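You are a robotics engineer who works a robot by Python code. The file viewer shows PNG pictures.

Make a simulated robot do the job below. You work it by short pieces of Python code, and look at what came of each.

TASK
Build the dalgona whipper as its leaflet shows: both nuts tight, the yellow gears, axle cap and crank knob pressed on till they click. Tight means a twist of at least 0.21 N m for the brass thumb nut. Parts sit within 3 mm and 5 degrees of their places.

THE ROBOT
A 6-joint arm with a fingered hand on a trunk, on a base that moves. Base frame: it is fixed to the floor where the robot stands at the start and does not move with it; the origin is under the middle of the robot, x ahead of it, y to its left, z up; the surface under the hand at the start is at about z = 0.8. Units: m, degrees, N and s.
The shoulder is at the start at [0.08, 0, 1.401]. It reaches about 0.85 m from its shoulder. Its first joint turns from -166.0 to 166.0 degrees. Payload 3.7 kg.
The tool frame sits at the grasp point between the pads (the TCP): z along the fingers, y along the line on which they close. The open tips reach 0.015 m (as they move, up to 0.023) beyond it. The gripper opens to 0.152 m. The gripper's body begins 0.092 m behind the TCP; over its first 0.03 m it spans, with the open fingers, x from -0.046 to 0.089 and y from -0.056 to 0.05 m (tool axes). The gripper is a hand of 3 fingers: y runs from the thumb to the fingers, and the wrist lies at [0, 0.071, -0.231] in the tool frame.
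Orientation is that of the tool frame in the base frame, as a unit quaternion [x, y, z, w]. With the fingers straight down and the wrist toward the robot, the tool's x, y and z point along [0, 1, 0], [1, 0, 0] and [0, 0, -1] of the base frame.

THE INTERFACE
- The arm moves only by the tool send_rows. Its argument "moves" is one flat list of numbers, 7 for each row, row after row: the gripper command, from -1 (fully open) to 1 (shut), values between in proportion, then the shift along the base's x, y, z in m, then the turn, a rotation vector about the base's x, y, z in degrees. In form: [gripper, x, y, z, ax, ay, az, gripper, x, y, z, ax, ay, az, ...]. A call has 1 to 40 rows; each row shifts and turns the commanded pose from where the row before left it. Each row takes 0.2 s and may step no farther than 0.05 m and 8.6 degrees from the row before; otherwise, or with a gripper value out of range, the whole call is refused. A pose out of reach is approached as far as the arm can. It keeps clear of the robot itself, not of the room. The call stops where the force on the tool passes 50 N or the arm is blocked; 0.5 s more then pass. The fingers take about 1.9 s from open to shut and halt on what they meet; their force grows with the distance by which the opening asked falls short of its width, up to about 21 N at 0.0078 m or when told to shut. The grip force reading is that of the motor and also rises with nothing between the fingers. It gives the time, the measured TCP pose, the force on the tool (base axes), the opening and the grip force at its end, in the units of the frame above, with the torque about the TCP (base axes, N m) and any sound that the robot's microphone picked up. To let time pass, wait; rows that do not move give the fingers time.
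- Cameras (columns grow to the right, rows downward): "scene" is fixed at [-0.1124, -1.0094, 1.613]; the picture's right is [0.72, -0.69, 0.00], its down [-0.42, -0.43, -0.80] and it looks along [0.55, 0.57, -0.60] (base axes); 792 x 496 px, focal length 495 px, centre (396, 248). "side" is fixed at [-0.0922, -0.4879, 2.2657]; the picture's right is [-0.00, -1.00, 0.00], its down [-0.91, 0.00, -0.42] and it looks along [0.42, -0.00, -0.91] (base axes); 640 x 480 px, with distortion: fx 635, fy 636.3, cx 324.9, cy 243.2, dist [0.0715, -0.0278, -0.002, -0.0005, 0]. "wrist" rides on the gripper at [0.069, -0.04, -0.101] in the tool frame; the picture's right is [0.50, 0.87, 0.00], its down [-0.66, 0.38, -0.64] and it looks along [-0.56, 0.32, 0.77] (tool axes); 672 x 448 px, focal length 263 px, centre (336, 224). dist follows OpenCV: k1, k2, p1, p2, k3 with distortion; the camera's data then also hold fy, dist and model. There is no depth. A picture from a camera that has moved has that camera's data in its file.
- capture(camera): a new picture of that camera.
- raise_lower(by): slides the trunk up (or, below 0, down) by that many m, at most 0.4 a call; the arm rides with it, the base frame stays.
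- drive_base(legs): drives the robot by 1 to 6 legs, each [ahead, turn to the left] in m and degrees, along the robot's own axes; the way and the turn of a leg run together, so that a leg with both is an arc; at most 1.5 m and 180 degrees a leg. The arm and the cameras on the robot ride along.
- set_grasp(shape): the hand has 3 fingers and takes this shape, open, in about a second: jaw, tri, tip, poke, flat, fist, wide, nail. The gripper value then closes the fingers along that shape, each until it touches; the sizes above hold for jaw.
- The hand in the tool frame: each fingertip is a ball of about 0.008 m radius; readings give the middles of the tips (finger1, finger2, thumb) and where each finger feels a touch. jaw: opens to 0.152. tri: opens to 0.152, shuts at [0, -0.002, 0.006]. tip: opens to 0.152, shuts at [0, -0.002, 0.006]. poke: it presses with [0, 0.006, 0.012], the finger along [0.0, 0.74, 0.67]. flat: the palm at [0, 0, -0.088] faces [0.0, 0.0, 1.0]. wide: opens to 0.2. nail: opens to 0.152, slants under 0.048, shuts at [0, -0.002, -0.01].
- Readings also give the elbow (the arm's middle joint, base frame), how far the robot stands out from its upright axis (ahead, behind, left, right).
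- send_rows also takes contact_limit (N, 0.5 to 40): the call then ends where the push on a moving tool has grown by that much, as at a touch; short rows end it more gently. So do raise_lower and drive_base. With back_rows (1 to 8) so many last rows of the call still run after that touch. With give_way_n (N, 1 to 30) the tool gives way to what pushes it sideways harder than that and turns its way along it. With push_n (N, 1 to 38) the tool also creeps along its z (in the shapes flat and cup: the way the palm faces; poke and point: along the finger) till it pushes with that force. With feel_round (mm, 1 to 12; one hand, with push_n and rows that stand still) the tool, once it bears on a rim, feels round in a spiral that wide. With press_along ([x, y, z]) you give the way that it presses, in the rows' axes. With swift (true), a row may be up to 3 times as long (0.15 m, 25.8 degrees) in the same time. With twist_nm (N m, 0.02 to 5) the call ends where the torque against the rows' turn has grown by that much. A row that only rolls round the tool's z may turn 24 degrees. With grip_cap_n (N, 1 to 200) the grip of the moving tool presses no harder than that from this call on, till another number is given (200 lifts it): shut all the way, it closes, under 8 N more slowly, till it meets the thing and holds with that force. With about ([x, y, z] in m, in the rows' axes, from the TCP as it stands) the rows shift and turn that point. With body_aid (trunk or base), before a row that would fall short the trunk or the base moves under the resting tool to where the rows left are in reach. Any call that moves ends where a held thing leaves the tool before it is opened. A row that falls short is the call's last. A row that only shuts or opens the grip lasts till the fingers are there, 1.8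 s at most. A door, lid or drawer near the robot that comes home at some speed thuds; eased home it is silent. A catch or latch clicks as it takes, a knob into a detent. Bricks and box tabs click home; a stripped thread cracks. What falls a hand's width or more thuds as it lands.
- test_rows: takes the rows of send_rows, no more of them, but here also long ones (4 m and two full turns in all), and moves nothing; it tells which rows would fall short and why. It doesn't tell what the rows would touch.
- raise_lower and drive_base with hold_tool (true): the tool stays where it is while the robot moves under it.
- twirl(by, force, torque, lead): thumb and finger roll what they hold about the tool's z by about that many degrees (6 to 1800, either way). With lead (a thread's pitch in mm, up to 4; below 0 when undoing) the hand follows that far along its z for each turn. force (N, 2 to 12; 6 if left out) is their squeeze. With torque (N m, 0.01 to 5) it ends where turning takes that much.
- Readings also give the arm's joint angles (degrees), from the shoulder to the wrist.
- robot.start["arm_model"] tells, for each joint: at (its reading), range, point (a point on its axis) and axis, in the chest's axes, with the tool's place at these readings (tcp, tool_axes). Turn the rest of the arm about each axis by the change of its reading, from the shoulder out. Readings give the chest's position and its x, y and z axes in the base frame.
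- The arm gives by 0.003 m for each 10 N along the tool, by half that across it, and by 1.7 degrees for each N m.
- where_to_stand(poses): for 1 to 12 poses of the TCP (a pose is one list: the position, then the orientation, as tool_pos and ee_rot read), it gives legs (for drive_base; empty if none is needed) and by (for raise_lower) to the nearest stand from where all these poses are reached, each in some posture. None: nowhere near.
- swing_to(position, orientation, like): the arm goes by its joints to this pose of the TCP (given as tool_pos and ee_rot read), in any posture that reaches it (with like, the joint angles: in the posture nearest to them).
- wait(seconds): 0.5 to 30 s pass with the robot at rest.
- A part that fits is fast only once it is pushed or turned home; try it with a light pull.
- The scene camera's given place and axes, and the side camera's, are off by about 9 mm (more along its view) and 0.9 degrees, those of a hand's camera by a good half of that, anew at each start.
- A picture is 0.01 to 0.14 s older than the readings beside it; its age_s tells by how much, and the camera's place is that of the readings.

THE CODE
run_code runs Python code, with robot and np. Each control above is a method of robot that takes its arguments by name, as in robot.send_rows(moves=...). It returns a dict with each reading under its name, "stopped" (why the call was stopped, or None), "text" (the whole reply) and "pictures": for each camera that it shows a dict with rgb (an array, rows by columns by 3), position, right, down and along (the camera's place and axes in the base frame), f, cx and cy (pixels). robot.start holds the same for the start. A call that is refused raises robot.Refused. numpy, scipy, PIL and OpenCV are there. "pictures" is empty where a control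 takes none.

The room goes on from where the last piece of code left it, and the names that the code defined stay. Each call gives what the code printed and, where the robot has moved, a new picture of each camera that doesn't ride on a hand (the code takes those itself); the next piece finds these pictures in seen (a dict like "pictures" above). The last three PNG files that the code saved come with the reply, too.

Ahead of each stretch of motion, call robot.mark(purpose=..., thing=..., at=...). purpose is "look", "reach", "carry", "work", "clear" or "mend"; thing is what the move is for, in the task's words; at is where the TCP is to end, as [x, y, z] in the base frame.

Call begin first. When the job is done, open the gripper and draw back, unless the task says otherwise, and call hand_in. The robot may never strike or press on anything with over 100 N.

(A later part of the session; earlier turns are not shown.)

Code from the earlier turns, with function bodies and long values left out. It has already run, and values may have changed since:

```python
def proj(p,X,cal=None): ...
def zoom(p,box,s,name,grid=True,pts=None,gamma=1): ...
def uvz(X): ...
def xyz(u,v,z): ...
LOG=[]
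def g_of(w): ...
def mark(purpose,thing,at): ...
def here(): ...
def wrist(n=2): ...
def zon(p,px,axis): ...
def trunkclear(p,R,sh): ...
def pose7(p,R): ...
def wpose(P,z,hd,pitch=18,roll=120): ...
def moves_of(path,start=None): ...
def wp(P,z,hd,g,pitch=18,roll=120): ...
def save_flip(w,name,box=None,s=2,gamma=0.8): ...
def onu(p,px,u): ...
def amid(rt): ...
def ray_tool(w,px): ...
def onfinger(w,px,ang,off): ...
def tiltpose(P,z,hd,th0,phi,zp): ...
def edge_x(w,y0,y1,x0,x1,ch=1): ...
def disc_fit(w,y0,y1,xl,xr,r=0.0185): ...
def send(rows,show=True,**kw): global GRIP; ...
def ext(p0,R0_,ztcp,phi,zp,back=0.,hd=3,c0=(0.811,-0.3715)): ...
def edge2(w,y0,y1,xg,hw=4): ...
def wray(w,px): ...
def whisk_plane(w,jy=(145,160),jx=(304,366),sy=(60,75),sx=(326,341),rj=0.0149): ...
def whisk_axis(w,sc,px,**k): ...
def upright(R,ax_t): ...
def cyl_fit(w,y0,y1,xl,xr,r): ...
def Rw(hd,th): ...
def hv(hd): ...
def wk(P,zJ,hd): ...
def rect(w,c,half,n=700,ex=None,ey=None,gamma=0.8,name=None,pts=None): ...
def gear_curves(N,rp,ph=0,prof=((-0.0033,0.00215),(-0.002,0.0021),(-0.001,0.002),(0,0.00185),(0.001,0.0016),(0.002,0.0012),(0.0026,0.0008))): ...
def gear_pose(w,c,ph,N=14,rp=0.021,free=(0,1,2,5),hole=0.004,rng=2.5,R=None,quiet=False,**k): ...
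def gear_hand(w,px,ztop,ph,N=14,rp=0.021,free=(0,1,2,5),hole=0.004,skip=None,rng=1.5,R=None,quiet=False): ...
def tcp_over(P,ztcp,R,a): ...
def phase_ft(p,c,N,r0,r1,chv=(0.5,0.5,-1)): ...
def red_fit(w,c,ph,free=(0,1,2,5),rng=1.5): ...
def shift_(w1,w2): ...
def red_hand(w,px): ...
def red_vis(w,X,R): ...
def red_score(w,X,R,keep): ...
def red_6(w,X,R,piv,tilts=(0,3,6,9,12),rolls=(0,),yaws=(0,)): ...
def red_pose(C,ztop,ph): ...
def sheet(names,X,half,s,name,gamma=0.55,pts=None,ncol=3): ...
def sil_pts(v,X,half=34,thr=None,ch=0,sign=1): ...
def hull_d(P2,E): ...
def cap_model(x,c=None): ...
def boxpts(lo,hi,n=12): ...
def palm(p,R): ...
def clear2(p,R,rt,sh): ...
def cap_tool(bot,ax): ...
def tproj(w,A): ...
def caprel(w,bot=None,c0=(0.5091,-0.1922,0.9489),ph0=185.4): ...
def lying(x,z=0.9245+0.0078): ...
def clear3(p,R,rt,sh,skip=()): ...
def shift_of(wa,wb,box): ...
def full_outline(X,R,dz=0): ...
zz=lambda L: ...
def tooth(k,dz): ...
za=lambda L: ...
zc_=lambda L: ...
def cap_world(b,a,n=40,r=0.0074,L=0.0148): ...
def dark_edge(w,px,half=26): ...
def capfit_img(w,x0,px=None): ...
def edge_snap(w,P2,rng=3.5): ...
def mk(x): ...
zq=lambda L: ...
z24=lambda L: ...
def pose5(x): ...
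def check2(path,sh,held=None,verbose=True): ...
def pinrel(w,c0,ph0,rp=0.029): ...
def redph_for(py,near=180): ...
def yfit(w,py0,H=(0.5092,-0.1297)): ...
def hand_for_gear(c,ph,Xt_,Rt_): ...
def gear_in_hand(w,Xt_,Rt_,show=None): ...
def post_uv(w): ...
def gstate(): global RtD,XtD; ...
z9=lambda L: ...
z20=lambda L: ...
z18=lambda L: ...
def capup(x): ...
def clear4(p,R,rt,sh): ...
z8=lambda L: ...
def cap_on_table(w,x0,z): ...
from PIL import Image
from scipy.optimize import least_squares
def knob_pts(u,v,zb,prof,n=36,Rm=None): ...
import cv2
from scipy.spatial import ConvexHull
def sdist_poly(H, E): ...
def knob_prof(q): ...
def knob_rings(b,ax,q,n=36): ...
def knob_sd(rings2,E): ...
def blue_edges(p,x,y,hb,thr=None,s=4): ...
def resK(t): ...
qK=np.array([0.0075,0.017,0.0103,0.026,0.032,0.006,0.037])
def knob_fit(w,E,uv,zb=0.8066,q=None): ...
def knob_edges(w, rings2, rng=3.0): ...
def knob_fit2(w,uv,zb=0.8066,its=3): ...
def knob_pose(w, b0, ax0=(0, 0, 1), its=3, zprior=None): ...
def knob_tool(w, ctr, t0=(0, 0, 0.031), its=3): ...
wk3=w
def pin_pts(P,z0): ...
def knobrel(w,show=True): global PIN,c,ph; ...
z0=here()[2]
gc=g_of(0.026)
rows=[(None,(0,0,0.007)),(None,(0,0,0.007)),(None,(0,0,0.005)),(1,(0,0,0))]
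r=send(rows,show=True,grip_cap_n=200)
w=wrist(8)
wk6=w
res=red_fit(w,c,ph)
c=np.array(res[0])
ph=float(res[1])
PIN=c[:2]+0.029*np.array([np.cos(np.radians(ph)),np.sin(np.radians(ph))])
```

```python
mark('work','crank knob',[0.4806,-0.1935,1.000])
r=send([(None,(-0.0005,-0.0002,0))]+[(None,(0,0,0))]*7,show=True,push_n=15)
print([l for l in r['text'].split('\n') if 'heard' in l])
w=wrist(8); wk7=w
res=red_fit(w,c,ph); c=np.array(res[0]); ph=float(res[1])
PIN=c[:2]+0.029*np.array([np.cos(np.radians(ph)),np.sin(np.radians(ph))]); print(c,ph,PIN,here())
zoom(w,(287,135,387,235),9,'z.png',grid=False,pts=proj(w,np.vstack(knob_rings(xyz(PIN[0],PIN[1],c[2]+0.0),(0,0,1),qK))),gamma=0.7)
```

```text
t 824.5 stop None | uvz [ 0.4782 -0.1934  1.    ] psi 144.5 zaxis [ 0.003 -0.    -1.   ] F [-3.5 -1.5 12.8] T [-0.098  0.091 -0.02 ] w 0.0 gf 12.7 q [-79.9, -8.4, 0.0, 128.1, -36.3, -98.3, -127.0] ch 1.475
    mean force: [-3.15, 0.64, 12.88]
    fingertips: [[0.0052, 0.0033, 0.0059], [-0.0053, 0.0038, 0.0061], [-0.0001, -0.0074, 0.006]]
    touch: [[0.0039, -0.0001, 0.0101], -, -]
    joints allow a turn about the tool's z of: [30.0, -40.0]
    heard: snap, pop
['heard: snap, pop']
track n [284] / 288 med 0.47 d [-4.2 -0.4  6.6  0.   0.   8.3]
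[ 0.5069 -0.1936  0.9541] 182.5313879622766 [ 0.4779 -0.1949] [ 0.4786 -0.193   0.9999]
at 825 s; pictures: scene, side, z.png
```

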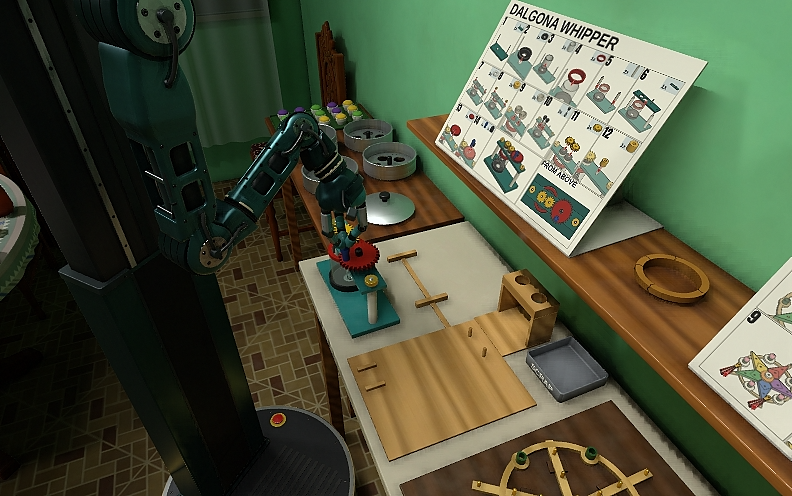

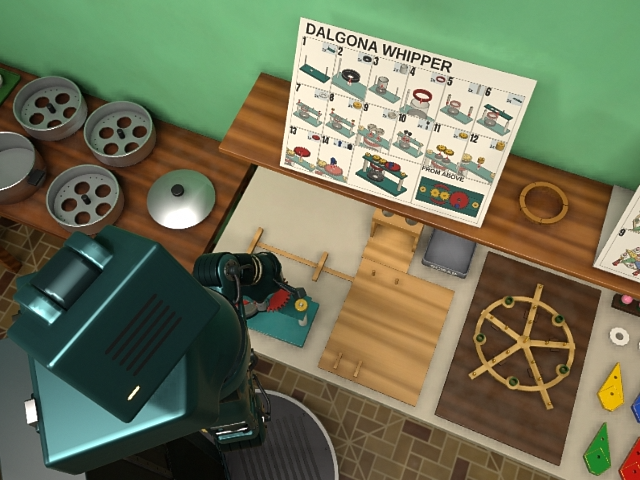

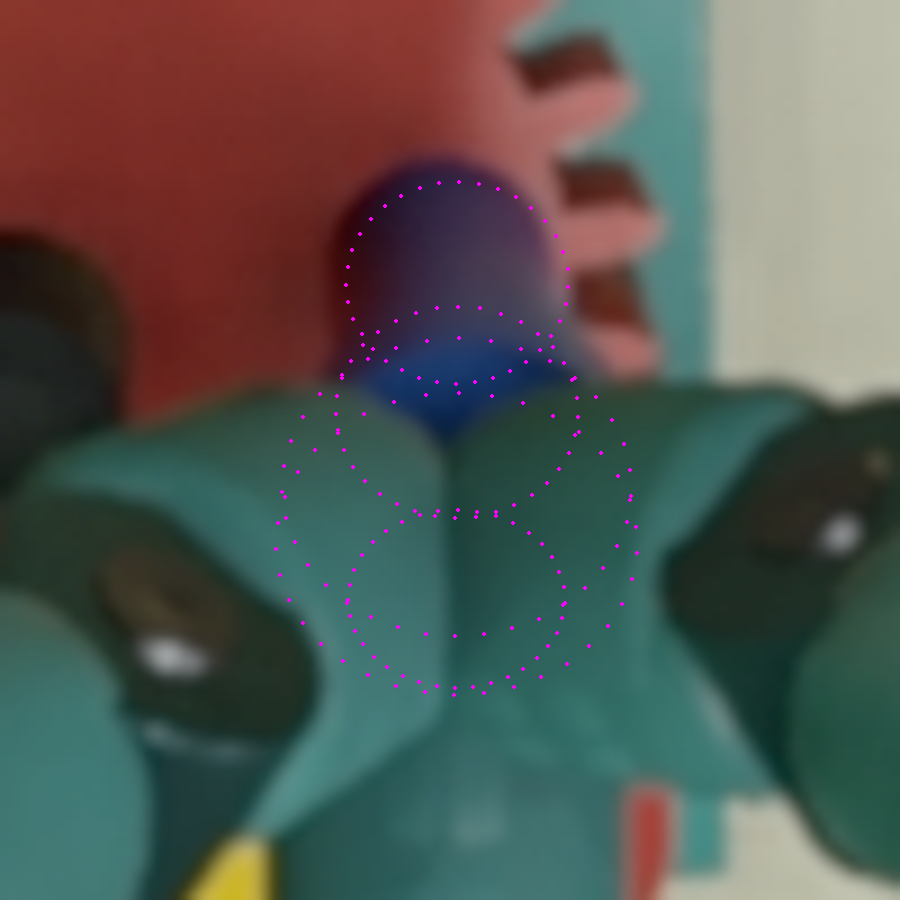

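```python
Image.fromarray(w['rgb']).resize((1344,896),Image.LANCZOS).save('w_before.png')
mark('clear','crank knob',[0.480,-0.1935,1.010])
r=send([(None,(0.0005,0,0.003)),(None,(0.0005,0,0.004)),(None,(0.0005,0,0.004)),(None,(0,0,0.003))],show=True)
print([l for l in r['text'].split('\n') if 'heard' in l])
w=wrist(8); wk8=w
res=red_fit(w,np.array([0.5095,-0.192,0.9487]),ph); c=np.array(res[0]); ph=float(res[1])
PIN=c[:2]+0.029*np.array([np.cos(np.radians(ph)),np.sin(np.radians(ph))]); print(c,ph,PIN,here())
zoom(w,(260,125,370,235),8,'z.png',grid=False,pts=proj(w,np.vstack(knob_rings(xyz(PIN[0],PIN[1],c[2]+0.0),(0,0,1),qK)+[capup([c[0],c[1],c[2]+0.0015])])),gamma=0.6)
Image.fromarray(w['rgb']).resize((1344,896),Image.LANCZOS).save('w_full.png')
```

```text
t 825.8 stop None | uvz [ 0.4809 -0.1924  1.0094] psi 144.6 zaxis [ 0.002  0.001 -1.   ] F [-0.   0.1  0.6] T [-0.041 -0.005 -0.02 ] w 0.0 gf 13.5 q [-79.4, -7.6, 0.0, 129.6, -36.1, -99.9, -128.6] ch 1.474
    fingertips: [[0.0052, 0.0033, 0.0059], [-0.0053, 0.0032, 0.007], [-0.0001, -0.0074, 0.006]]
    joints allow a turn about the tool's z of: [20.0, -40.0]
[]
track n [324] / 324 med 0.31 d [-0.2  0.5 -0.7  0.   0.  -8.8]
[ 0.5092 -0.1916  0.948 ] 182.02537554663718 [ 0.4802 -0.1926] [ 0.4815 -0.1932  1.0095]
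at 826 s; pictures: scene, side, w_before.png, z.png, w_full.png
```

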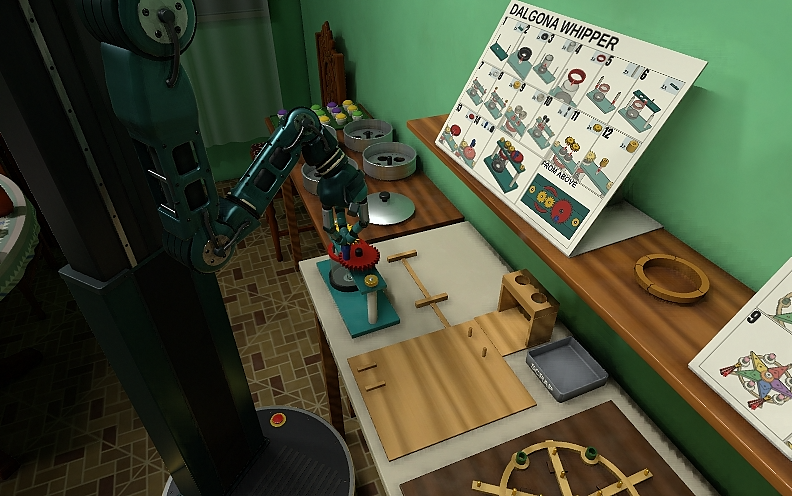

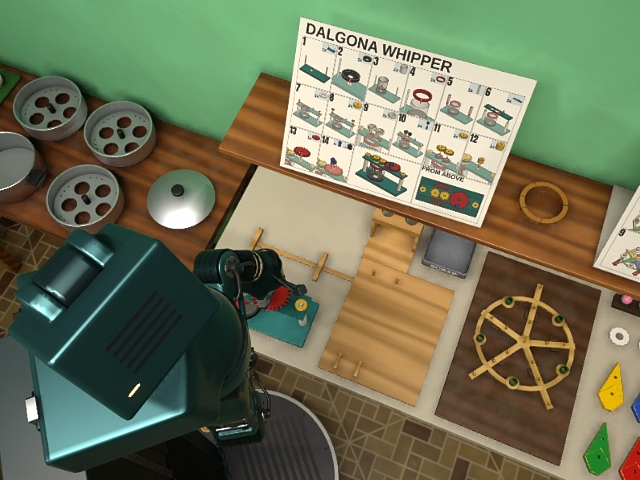

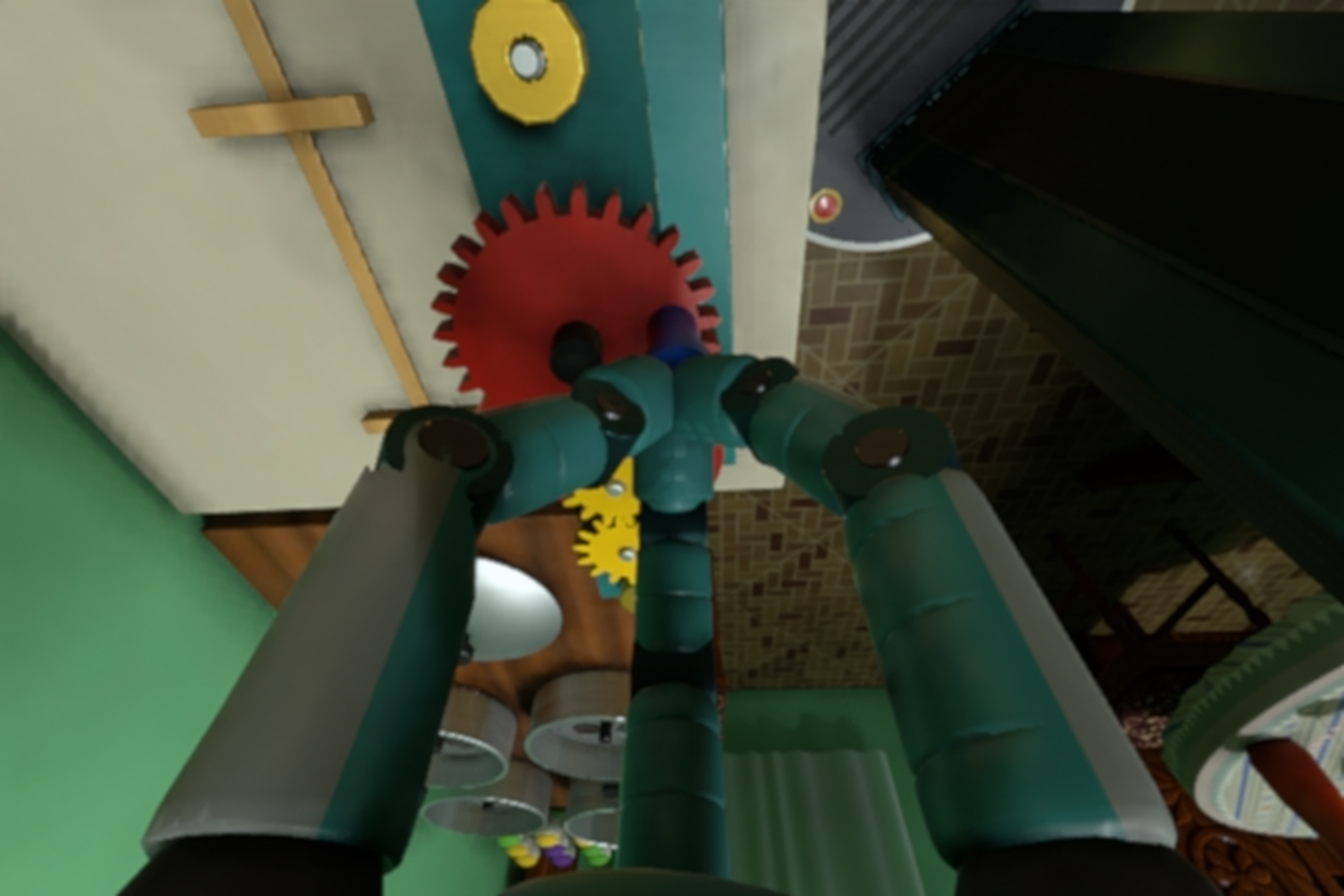

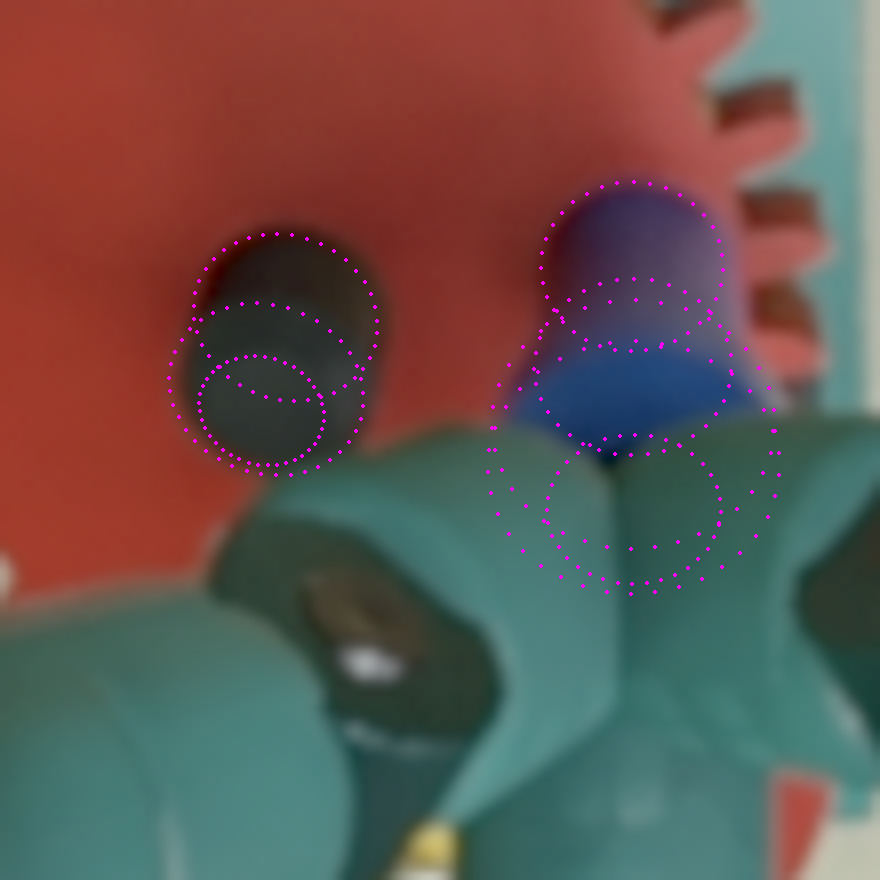

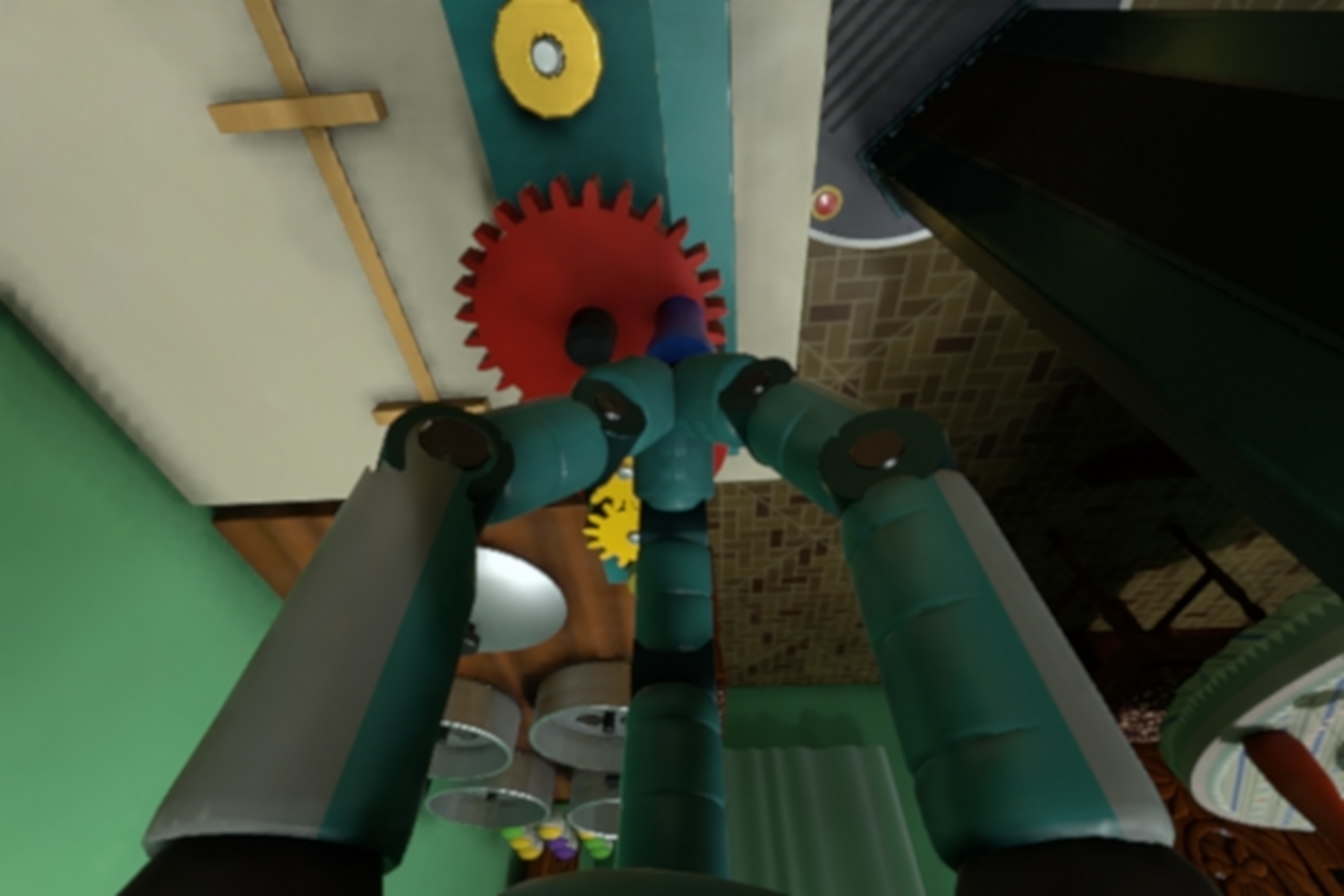

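```python
w=wrist(16); wk9=w
def cap_edges(w,P2,rng=2.5):
    from scipy.ndimage import map_coordinates
    im=cv2.GaussianBlur(np.array(w['rgb']).astype(np.float32),(0,0),0.5)
    hh=P2[ConvexHull(P2).vertices]; pts=[]
    for i in range(len(hh)):
        a,b=hh[i],hh[(i+1)%len(hh)]; n=max(1,int(np.linalg.norm(b-a)/1.2))
        for k in range(n): pts.append((a+(b-a)*(k+.5)/n,(b-a)/np.linalg.norm(b-a)))
    out=[]; ts=np.arange(-rng,rng+.01,.1); m=P2.mean(0)
    for p_,t_ in pts:
        n_=np.array([t_[1],-t_[0]]); n_*=np.sign(n_@(p_-m)); Q=p_+ts[:,None]*n_
        col=np.stack([map_coordinates(im[...,k],[Q[:,1],Q[:,0]],order=3,prefilter=False) for k in range(3)],1)
        f=col[:,0]-0.5*(col[:,1]+col[:,2]); g=np.gradient(f); k=np.argmax(g)
        if 0<k<len(ts)-1 and g[k]>0.6 and f[-1]>25: out.append(Q[k])
    return np.array(out)
for nm in ('wcap','wk3','wk4','wk6','wk7','wk8','wk9'):
    ww=globals()[nm]
    res=red_fit(ww,np.array([0.5095,-0.192,0.9487]),182.5,free=(0,1,2,3,4,5))
    print(nm,np.round(res[0],4),round(float(res[1]),2),np.shape(res[2]),np.round(res[2],3).tolist() if np.size(res[2])<10 else '')
```

```text
track n [328] / 369 med 0.21 d [  0.   -0.7   0.8  -2.1 -12.5   9.5]
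wcap [ 0.5097 -0.1926  0.9495] 183.04 (3, 3) [[-0.954, -0.3, -0.013], [0.3, -0.954, 0.002], [-0.013, -0.002, 1.0]]
track n [272] / 273 med 0.20 d [ 0.2 -0.   0.2 -3.6 13.1 12.3]
wk3 [ 0.5097 -0.1919  0.9489] 183.2 (3, 3) [[-0.955, -0.297, 0.013], [0.297, -0.955, 0.004], [0.011, 0.007, 1.0]]
track n [285] / 288 med 0.30 d [-0.5 -0.4  0.3  0.9 16.5 12.8]
wk4 [ 0.5092 -0.1926  0.949 ] 183.23 (3, 3) [[-0.955, -0.297, 0.017], [0.297, -0.955, -0.001], [0.016, 0.004, 1.0]]
track n [338] / 339 med 0.29 d [ 0.7 -0.5 -0.1 -3.2 17.9 -3.1]
wk6 [ 0.5103 -0.1922  0.9486] 182.32 (3, 3) [[-0.95, -0.312, 0.018], [0.312, -0.95, 0.003], [0.016, 0.009, 1.0]]
track n [301] / 303 med 0.29 d [ -1.3   0.1   0.9 -17.1 -75.9  -8.2]
wk7 [ 0.5083 -0.1924  0.9496] 182.01 (3, 3) [[-0.946, -0.317, -0.076], [0.316, -0.949, 0.017], [-0.077, -0.008, 0.997]]
track n [323] / 324 med 0.30 d [-0.6  0.3  0.1 -9.6 15.1 -4.6]
wk8 [ 0.5088 -0.1919  0.9488] 182.23 (3, 3) [[-0.95, -0.313, 0.015], [0.313, -0.95, 0.01], [0.011, 0.014, 1.0]]
track n [324] / 324 med 0.30 d [-0.6  0.3  0.1 -9.3 15.6 -4.5]
wk9 [ 0.5088 -0.192   0.9488] 182.24 (3, 3) [[-0.95, -0.313, 0.016], [0.313, -0.95, 0.009], [0.012, 0.014, 1.0]]
at 826 s; pictures: none, as the robot has not moved
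```

```python
def capfit(ww,nm,show=False):
    res=red_fit(ww,np.array([0.5095,-0.192,0.9487]),182.5,free=(0,1,2,3,4,5))
    cc=np.array(res[0]); Rg=res[2]; C=xyz(*cc); n=Rg[:,2]
    t=np.array([0.002,0.0])
    cam=np.array(ww['position']); side=np.cross(n,cam-C); side/=np.linalg.norm(side)
    f=lambda t: proj(ww,cap_world(C+n*t[0]+side*t[1],n,r=0.0076,L=0.015))
    for it in range(3):
        E=cap_edges(ww,f(t))
        s=least_squares(lambda t:sdist_poly(f(t),E),t,loss='soft_l1',f_scale=0.3,x_scale=1e-3); t=s.x
    print(nm,'cap gap, side mm',np.round(t*1000,2),len(E),round(np.median(abs(s.fun)),2))
    # knob
    ph_=float(res[1]); 
    if nm in ('wk5','wk6','wk7','wk8','wk9') or show:
        d_=Rg[:,0]; Pn=C+0.029*d_
        g=lambda t:[proj(ww,x_) for x_ in knob_rings(Pn+n*t[0]+side*t[1],n,qK)]
        tk=np.array([0.001,0.0])
        for it in range(3):
            E2=cap_edges(ww,g(tk)[0]); yb=np.ravel(proj(ww,Pn+n*tk[0]))[1]; E2=E2[E2[:,1]<yb]
            s=least_squares(lambda t:sdist_poly(g(t)[0],E2),tk,loss='soft_l1',f_scale=0.3,x_scale=1e-3); tk=s.x
        print(nm,'knob gap, side mm',np.round(tk*1000,2),len(E2),round(np.median(abs(s.fun)),2))
        x_,y_=np.ravel(proj(ww,C+0.0145*d_+0.01*n))
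        zoom(ww,(int(x_-45),int(y_-30),int(x_+45),int(y_+30)),12,'c_%s.png'%nm,grid=False,pts=np.vstack([f(t),g(tk)[0],g(tk)[3]]),gamma=0.55)
    return t
import io,contextlib
for nm in ('wcap','wk5','wk8','wk6','wk7','wk9'):
    try: capfit(globals()[nm],nm)
    except Exception as e: print(nm,'err',e)
```

```text
track n [328] / 369 med 0.21 d [  0.   -0.7   0.8  -2.1 -12.5   9.5]
wcap cap gap, side mm [14.31  0.  ] 58 0.21
track n [309] / 309 med 0.21 d [-0.6 -0.6  1.6 10.5  5.  -2. ]
wk5 cap gap, side mm [ 3.53 -1.22] 12 0.46
wk5 knob gap, side mm [ 0.69 -0.54] 17 0.1
track n [323] / 324 med 0.30 d [-0.6  0.3  0.1 -9.6 15.1 -4.6]
wk8 cap gap, side mm [12.14 -0.51] 47 0.32
wk8 knob gap, side mm [-0.32 -0.29] 18 0.1
track n [338] / 339 med 0.29 d [ 0.7 -0.5 -0.1 -3.2 17.9 -3.1]
wk6 cap gap, side mm [13.4  -0.29] 49 0.27
wk6 knob gap, side mm [ 0.77 -0.53] 18 0.1
track n [301] / 303 med 0.29 d [ -1.3   0.1   0.9 -17.1 -75.9  -8.2]
wk7 cap gap, side mm [13.33  0.75] 43 0.11
wk7 knob gap, side mm [-0.3  -0.21] 18 0.09
track n [324] / 324 med 0.30 d [-0.6  0.3  0.1 -9.3 15.6 -4.5]
wk9 cap gap, side mm [12.16 -0.53] 47 0.31
wk9 knob gap, side mm [-0.37 -0.27] 18 0.1
at 826 s; pictures: c_wk6.png, c_wk7.png, c_wk9.png
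```

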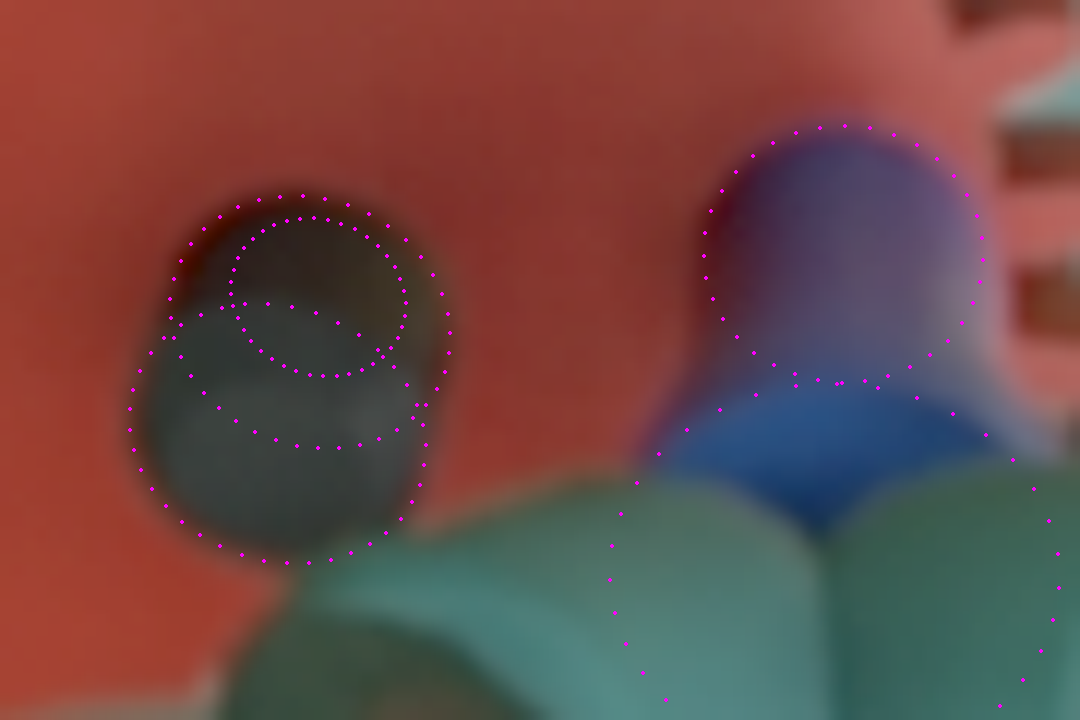

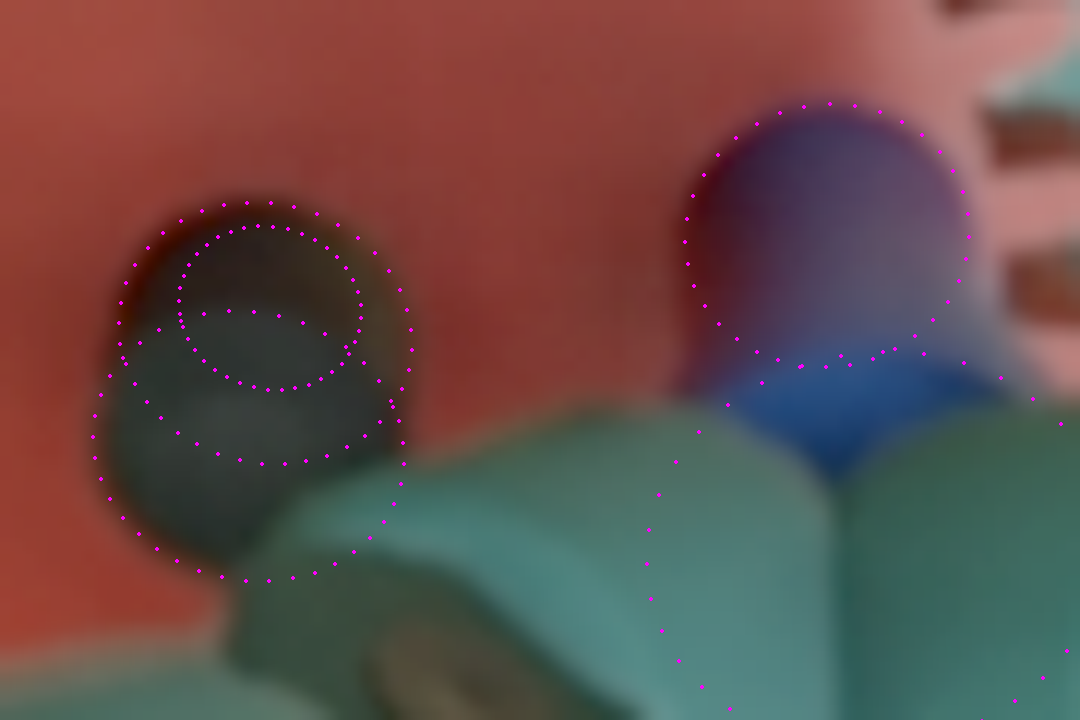

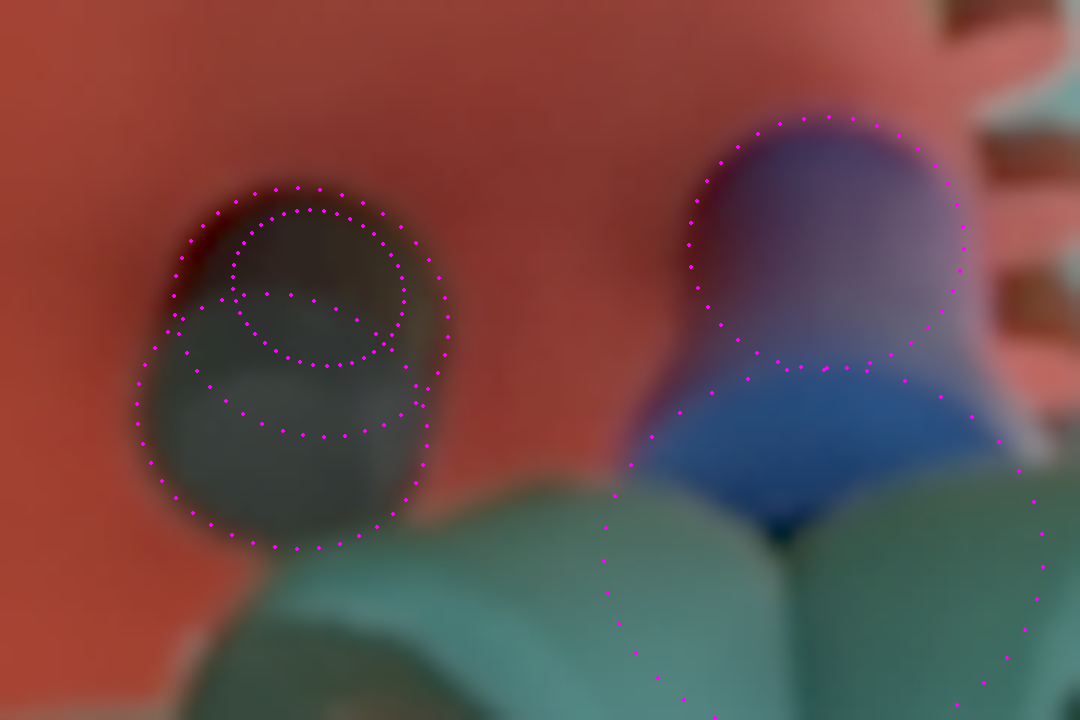

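```python
print(type(LOG),len(LOG), str(LOG[-1])[:300])
try:
    for i,l in enumerate(LOG):
        s_=str(l)
        if 'heard' in s_:
            k=s_.index('heard'); print(i,s_[:40].replace('\n',' '),s_[k:k+40].split('\\n')[0].split('\n')[0])
except Exception as e: print(e)
def rect(ww,z,u0=0.455,u1=0.565,v0=-0.29,v1=-0.14,res=0.0002):
    uu,vv=np.meshgrid(np.arange(u1,u0,-res),np.arange(v0,v1,res))
    X=xyz(0,0,z)+uu.reshape(-1,1)*(xyz(1,0,z)-xyz(0,0,z))+vv.reshape(-1,1)*(xyz(0,1,z)-xyz(0,0,z))
    P=proj(ww,X).reshape(uu.shape+(2,)).astype(np.float32)
    return cv2.remap(np.array(ww['rgb']).astype(np.float32),P[...,0],P[...,1],cv2.INTER_CUBIC)
A_=rect(wk6,0.9487); B_=rect(wk9,0.9487)
ga=A_[...,0]-0.5*(A_[...,1]+A_[...,2]); gb=B_[...,0]-0.5*(B_[...,1]+B_[...,2])
uu,vv=np.meshgrid(np.arange(0.565,0.455,-0.0002),np.arange(-0.29,-0.14,0.0002))
rr=np.hypot(uu-0.5095,vv+0.192); ang=np.degrees(np.arctan2(vv+0.192,uu-0.5095))%360
mask=((rr>0.035)&(rr<0.05)&((ang>205)|(ang<20))).astype(np.uint8)
Wm=np.eye(2,3,dtype=np.float32)
cc_,Wm=cv2.findTransformECC(ga,gb,Wm,cv2.MOTION_AFFINE,(3,200,1e-6),mask,5); print(cc_,Wm)
B2=cv2.warpAffine(B_,Wm,(A_.shape[1],A_.shape[0]),flags=cv2.INTER_CUBIC+cv2.WARP_INVERSE_MAP)
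out=np.hstack([A_,B2,np.clip(128+3*(B2-A_),0,255)])
Image.fromarray((255*(np.clip(out,0,255)/255)**0.7).astype(np.uint8)).save('cmp.png')
```

```text
<class 'list'> 372 {'stopped': None, 'text': "t: 825.8\ntool_pos: [0.3831, -0.3486, 1.0094]\nee_rot: [-0.293, 0.956, 0.0, 0.001]\ncontact_force: [0.0, 0.1, 0.6]\nft_torque: [-0.04, 0.01, -0.02]\ngrip_width: 0.0\ngrip_force: 13.5\nshape: tip\nfingertips: [[0.0052, 0.0033, 0.0059], [-0.0053, 0.0032, 0.007], [-0.0001, -0
266 {'stopped': None, 'text': "t: 604.5\ntoo heard: snap", 't': 604.5, 'tool_pos': [0
275 {'stopped': "stopped in row 5: the force heard: snap
360 {'stopped': None, 'text': "t: 806.1\ntoo heard: snap", 't': 806.1, 'tool_pos': [0
370 {'stopped': None, 'text': "t: 824.5\ntoo heard: snap, pop", 't': 824.5, 'tool_pos
0.9975731234768077 [[ 1.0028 -0.0001  6.3994]
 [ 0.0017  1.0022  0.6915]]
at 826 s; pictures: cmp.png
```

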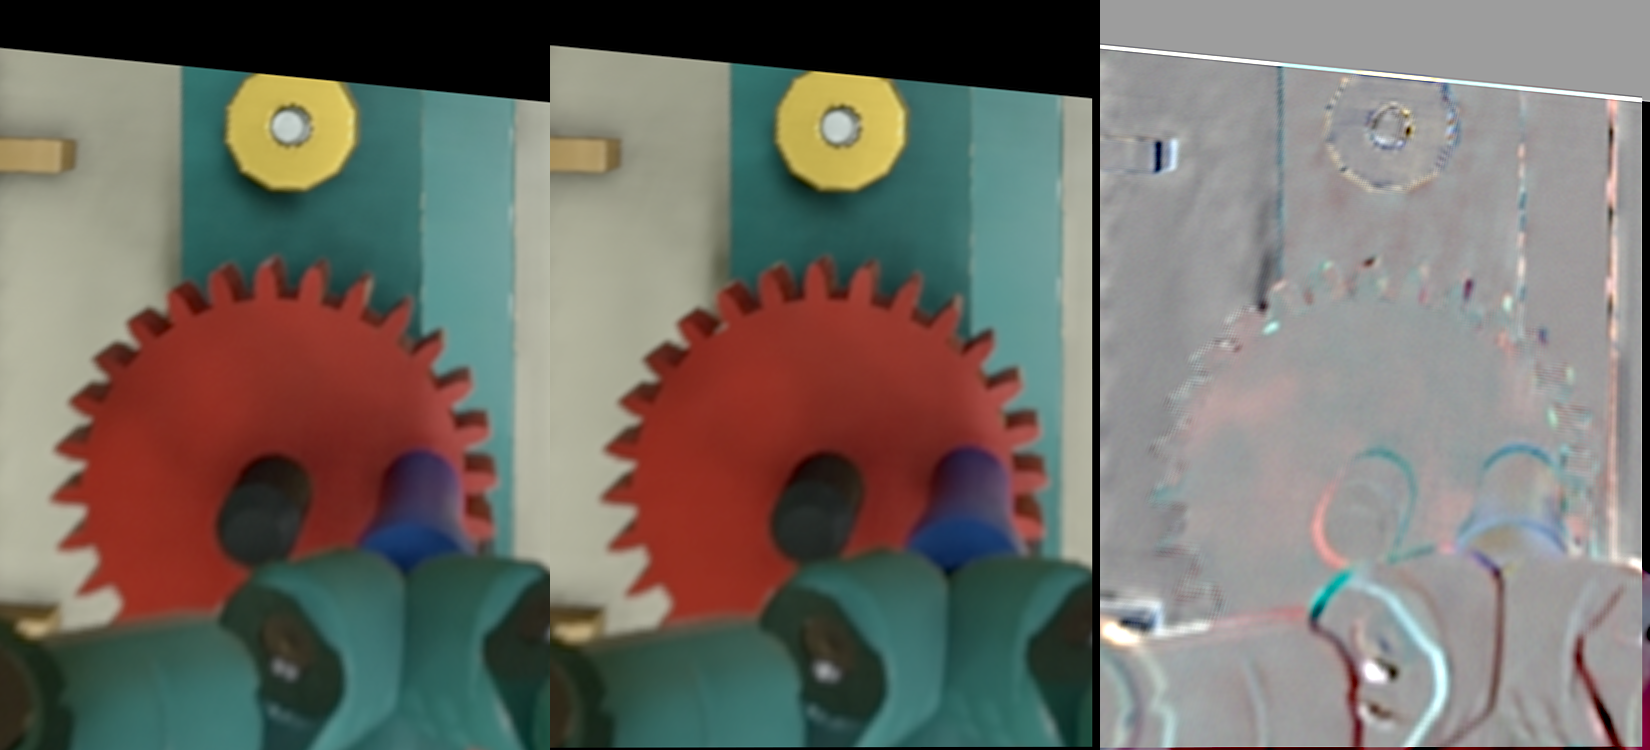

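```python
def ln(i):
    l=LOG[i]
    tp=np.round(uvz(np.array(l['tool_pos'])),4)
    ft=np.round(np.array(l['fingertips'])*1000,0).astype(int).tolist()
    tl=[x for x in l['text'].split('\n') if x.startswith('touch')]
    print(i,l['t'],tp,'w',l['grip_width'],'gf',l['grip_force'],'F',l['contact_force'],ft,tl[0][6:] if tl else '',(l['stopped'] or '')[:70])
for i in range(276,312): ln(i)
```

```text
276 622.2 [ 0.5106 -0.0872  0.9558] w 0.0422 gf 10.3 F [-0.9, -0.6, 11.6] [[23, 14, 5], [-23, 13, 5], [0, -26, 6]]  [[0.0196, 0.0123, 0.0067], [-0.0185, 0.0109, 0.0072], [-0.0002, -0.024, 0.0065]] 
277 623.3 [ 0.5091 -0.0851  0.9574] w 0.0472 gf 0.1 F [0.0, 0.6, 0.3] [[26, 15, 5], [-27, 15, 6], [0, -29, 4]]  
278 624.4 [ 0.509  -0.0858  0.9923] w 0.0496 gf 0.1 F [-0.1, 0.2, 0.1] [[28, 16, 6], [-27, 16, 6], [1, -33, 6]]  
279 627.9 [ 0.5351 -0.5346  0.8488] w 0.0386 gf 0.0 F [0.3, 0.6, 0.0] [[24, 14, 6], [-24, 15, 6], [0, -28, 6]]  
280 630.4 [ 0.5365 -0.535   0.8249] w 0.0192 gf 8.9 F [0.3, 0.4, 0.9] [[14, 8, 7], [-14, 8, 5], [0, -16, 5]]  [[0.0086, 0.0063, 0.0059], [-0.0101, 0.0046, 0.0047], [-0.001, -0.0095, 0.0049]] 
281 631.3 [ 0.5351 -0.5353  0.8406] w 0.0188 gf 8.8 F [-1.0, 0.3, -0.6] [[14, 8, 7], [-14, 8, 5], [0, -16, 5]]  [[0.0093, 0.0067, 0.0056], [-0.0101, 0.0049, 0.0042], [-0.0007, -0.0102, 0.0058]] 
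282 634.1 [ 0.508  -0.1929  0.986 ] w 0.019 gf 9.2 F [-0.5, -0.3, -0.7] [[15, 8, 6], [-16, 8, 5], [0, -16, 5]]  [[0.0087, 0.0059, 0.005], [-0.0096, 0.0049, 0.0049], [-0.0011, -0.0095, 0.0052]] 
283 637.1 [ 0.5089 -0.1934  0.9418] w 0.0181 gf 9.0 F [-0.6, -0.6, -0.2] [[13, 8, 5], [-13, 8, 5], [0, -13, 5]]  [[0.0088, 0.0066, 0.0054], [-0.0101, 0.0052, 0.005], [-0.0013, -0.0106, 0.0047]] stopped in row 11: the force on the tool changed by as much as was ask
284 638.0 [ 0.5091 -0.1924  0.9492] w 0.0262 gf 0.1 F [-0.1, 0.0, -0.1] [[17, 10, 5], [-17, 10, 5], [-1, -19, 5]]  
285 640.6 [ 0.6007 -0.3877  0.8523] w 0.1034 gf 0.0 F [0.0, 0.3, 0.4] [[52, 30, 7], [-52, 30, 7], [1, -60, 6]]  
286 641.4 [ 0.6009 -0.3881  0.8346] w 0.1037 gf 0.0 F [0.4, -0.5, -0.3] [[52, 30, 7], [-52, 29, 6], [1, -60, 6]]  
287 643.1 [ 0.6015 -0.3874  0.8215] w 0.1037 gf 0.0 F [0.3, 0.6, 0.8] [[54, 32, 6], [-53, 30, 6], [1, -60, 6]]  [[0.0549, 0.0319, 0.0157], -, -] stopped in row 5: the force on the tool changed by as much as was aske
288 644.9 [ 0.6014 -0.3879  0.8228] w 0.0813 gf 12.0 F [0.4, 0.1, 3.0] [[41, 24, 5], [-42, 24, 5], [1, -50, 6]]  [[0.0388, 0.0233, 0.0085], [-0.0378, 0.0198, 0.008], [-0.0005, -0.0454, 0.0085]] 
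289 645.8 [ 0.5993 -0.387   0.8458] w 0.0708 gf 12.2 F [0.5, -0.8, -1.1] [[38, 21, 5], [-35, 22, 6], [0, -43, 6]]  [[0.0401, 0.0191, 0.0155], [-0.0346, 0.0239, 0.0148], [0.0017, -0.0465, 0.0145]] 
290 647.4 [ 0.6022 -0.3891  0.8302] w 0.0709 gf 11.7 F [-0.5, 0.2, -0.7] [[38, 21, 5], [-35, 22, 6], [0, -43, 6]]  [[0.0399, 0.019, 0.0151], [-0.0353, 0.0238, 0.0151], [0.0028, -0.0468, 0.0137]] stopped in row 6: the force on the tool changed by as much as was aske
291 648.4 [ 0.601  -0.388   0.8297] w 0.0971 gf 0.1 F [-0.2, 0.7, -0.1] [[51, 29, 6], [-50, 28, 6], [-1, -58, 6]]  
292 649.2 [ 0.6042 -0.3907  0.825 ] w 0.0896 gf 0.0 F [0.5, 0.1, 0.4] [[46, 26, 6], [-46, 27, 5], [0, -54, 6]]  
293 650.5 [ 0.6039 -0.3911  0.8215] w 0.0929 gf 0.1 F [-1.5, 0.7, 11.2] [[48, 29, 6], [-46, 27, 6], [0, -55, 7]]  [[0.0498, 0.0265, 0.0153], [-0.0492, 0.028, 0.0145], -] 
294 652.0 [ 0.6044 -0.3894  0.8203] w 0.0845 gf 8.4 F [0.3, 1.1, 9.1] [[46, 27, 6], [-44, 25, 6], [0, -47, 6]]  [[0.0491, 0.0268, 0.0145], [-0.0445, 0.025, 0.0136], -] 
295 653.2 [ 0.603  -0.3909  0.8218] w 0.0794 gf 10.1 F [-0.2, 1.1, 5.0] [[45, 27, 6], [-44, 25, 6], [0, -45, 6]]  [[0.0412, 0.0247, 0.0091], [-0.0393, 0.0235, 0.0082], [-0.0031, -0.0399, 0.0074]] 
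296 654.7 [ 0.6023 -0.3908  0.8329] w 0.0775 gf 9.8 F [-0.3, 0.6, -1.5] [[44, 25, 6], [-41, 24, 6], [0, -45, 5]]  [[0.0392, 0.0251, 0.0086], [-0.0384, 0.0226, 0.0082], [-0.0009, -0.0394, 0.0078]] 
297 655.7 [ 0.602  -0.3907  0.8326] w 0.077 gf 9.7 F [-0.7, 0.1, -0.8] [[42, 25, 6], [-41, 24, 6], [-1, -44, 5]]  [[0.0393, 0.0246, 0.0075], [-0.0391, 0.023, 0.0078], [-0.0014, -0.0401, 0.0086]] 
298 657.2 [ 0.6027 -0.3905  0.8537] w 0.0573 gf 5.3 F [0.2, -0.6, 0.0] [[32, 17, 5], [-28, 17, 5], [-1, -34, 5]]  stopped in row 4: the held thing left the tool; the commanded pose is 
299 660.8 [ 0.5652 -0.3811  0.848 ] w 0.0185 gf 0.1 F [0.4, 0.4, -0.4] [[16, 9, 5], [-16, 10, 6], [0, -18, 6]]  
300 662.4 [ 0.5675 -0.3788  0.831 ] w 0.014 gf 0.1 F [0.4, -0.2, 1.2] [[13, 8, 6], [-13, 8, 5], [0, -16, 6]]  [[0.0119, 0.0057, 0.0162], -, -] stopped in row 6: the force on the tool changed by as much as was aske
301 663.8 [ 0.5671 -0.3787  0.8308] w 0.0009 gf 15.0 F [-0.8, 0.2, 2.0] [[9, 5, 6], [-6, 3, 5], [0, -8, 6]]  [[0.0052, 0.0025, 0.008], [-0.0011, 0.0009, 0.0054], [0.001, -0.0039, 0.0067]] 
302 665.1 [ 0.5659 -0.3789  0.8493] w 0.0013 gf 14.9 F [0.3, 0.4, -0.3] [[9, 5, 7], [-6, 3, 5], [0, -8, 6]]  [[0.0042, 0.0025, 0.0066], [-0.0005, 0.0011, 0.0045], [0.0007, -0.003, 0.0062]] 
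303 668.0 [ 0.4815 -0.1945  0.9938] w 0.0004 gf 15.1 F [0.1, 0.5, -1.5] [[9, 5, 7], [-6, 3, 5], [0, -8, 6]]  [[0.005, 0.0007, 0.0068], [-0.0012, 0.0012, 0.0049], [0.0011, -0.0028, 0.0056]] 
304 670.7 [ 0.4797 -0.1939  0.9681] w 0.0002 gf 14.6 F [1.8, -1.2, -1.4] [[6, 4, 4], [-4, 3, 6], [0, -8, 6]]  [[0.004, 0.0011, 0.0042], [-0.0009, 0.0008, 0.0047], [0.0008, -0.0029, 0.0046]] stopped in row 11: the force on the tool changed by as much as was ask
305 672.2 [ 0.4808 -0.1936  0.9653] w 0.0001 gf 15.3 F [-0.1, -0.2, 0.3] [[8, 4, 5], [-4, 3, 6], [0, -6, 5]]  [[0.0048, 0.0018, 0.0054], [-0.0011, 0.0012, 0.0047], [0.0004, -0.0028, 0.0048]] 
306 673.4 [ 0.4806 -0.1921  0.9642] w 0.0001 gf 15.5 F [1.2, -0.7, 1.4] [[8, 4, 5], [-5, 2, 5], [0, -6, 5]]  [[0.0034, 0.0016, 0.0045], [-0.0004, 0.0011, 0.0054], [0.0007, -0.0034, 0.0044]] stopped in row 3: the force on the tool changed by as much as was aske
307 675.5 [ 0.4808 -0.1972  0.9947] w 0.025 gf 0.1 F [0.3, -0.3, -0.3] [[16, 10, 6], [-17, 10, 5], [0, -20, 6]]  
308 677.9 [ 0.6445 -0.4234  0.9973] w 0.0253 gf 0.1 F [-1.2, 0.6, -0.6] [[18, 10, 6], [-17, 10, 6], [0, -21, 5]]  
309 679.9 [ 0.644  -0.4239  0.8718] w 0.0253 gf 0.1 F [-0.8, 0.0, -0.1] [[18, 10, 6], [-17, 10, 6], [0, -21, 5]]  
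310 681.4 [ 0.7441 -0.4457  0.8419] w 0.0253 gf 0.0 F [0.1, -0.2, -0.4] [[18, 10, 6], [-17, 10, 6], [0, -21, 5]]  
311 683.0 [ 0.7527 -0.4456  0.8229] w 0.0251 gf 0.1 F [0.2, -0.1, 1.2] [[18, 10, 6], [-17, 10, 6], [0, -21, 5]]  [[0.0147, 0.0099, 0.015], -, -]
at 826 s; pictures: none, as the robot has not moved
```

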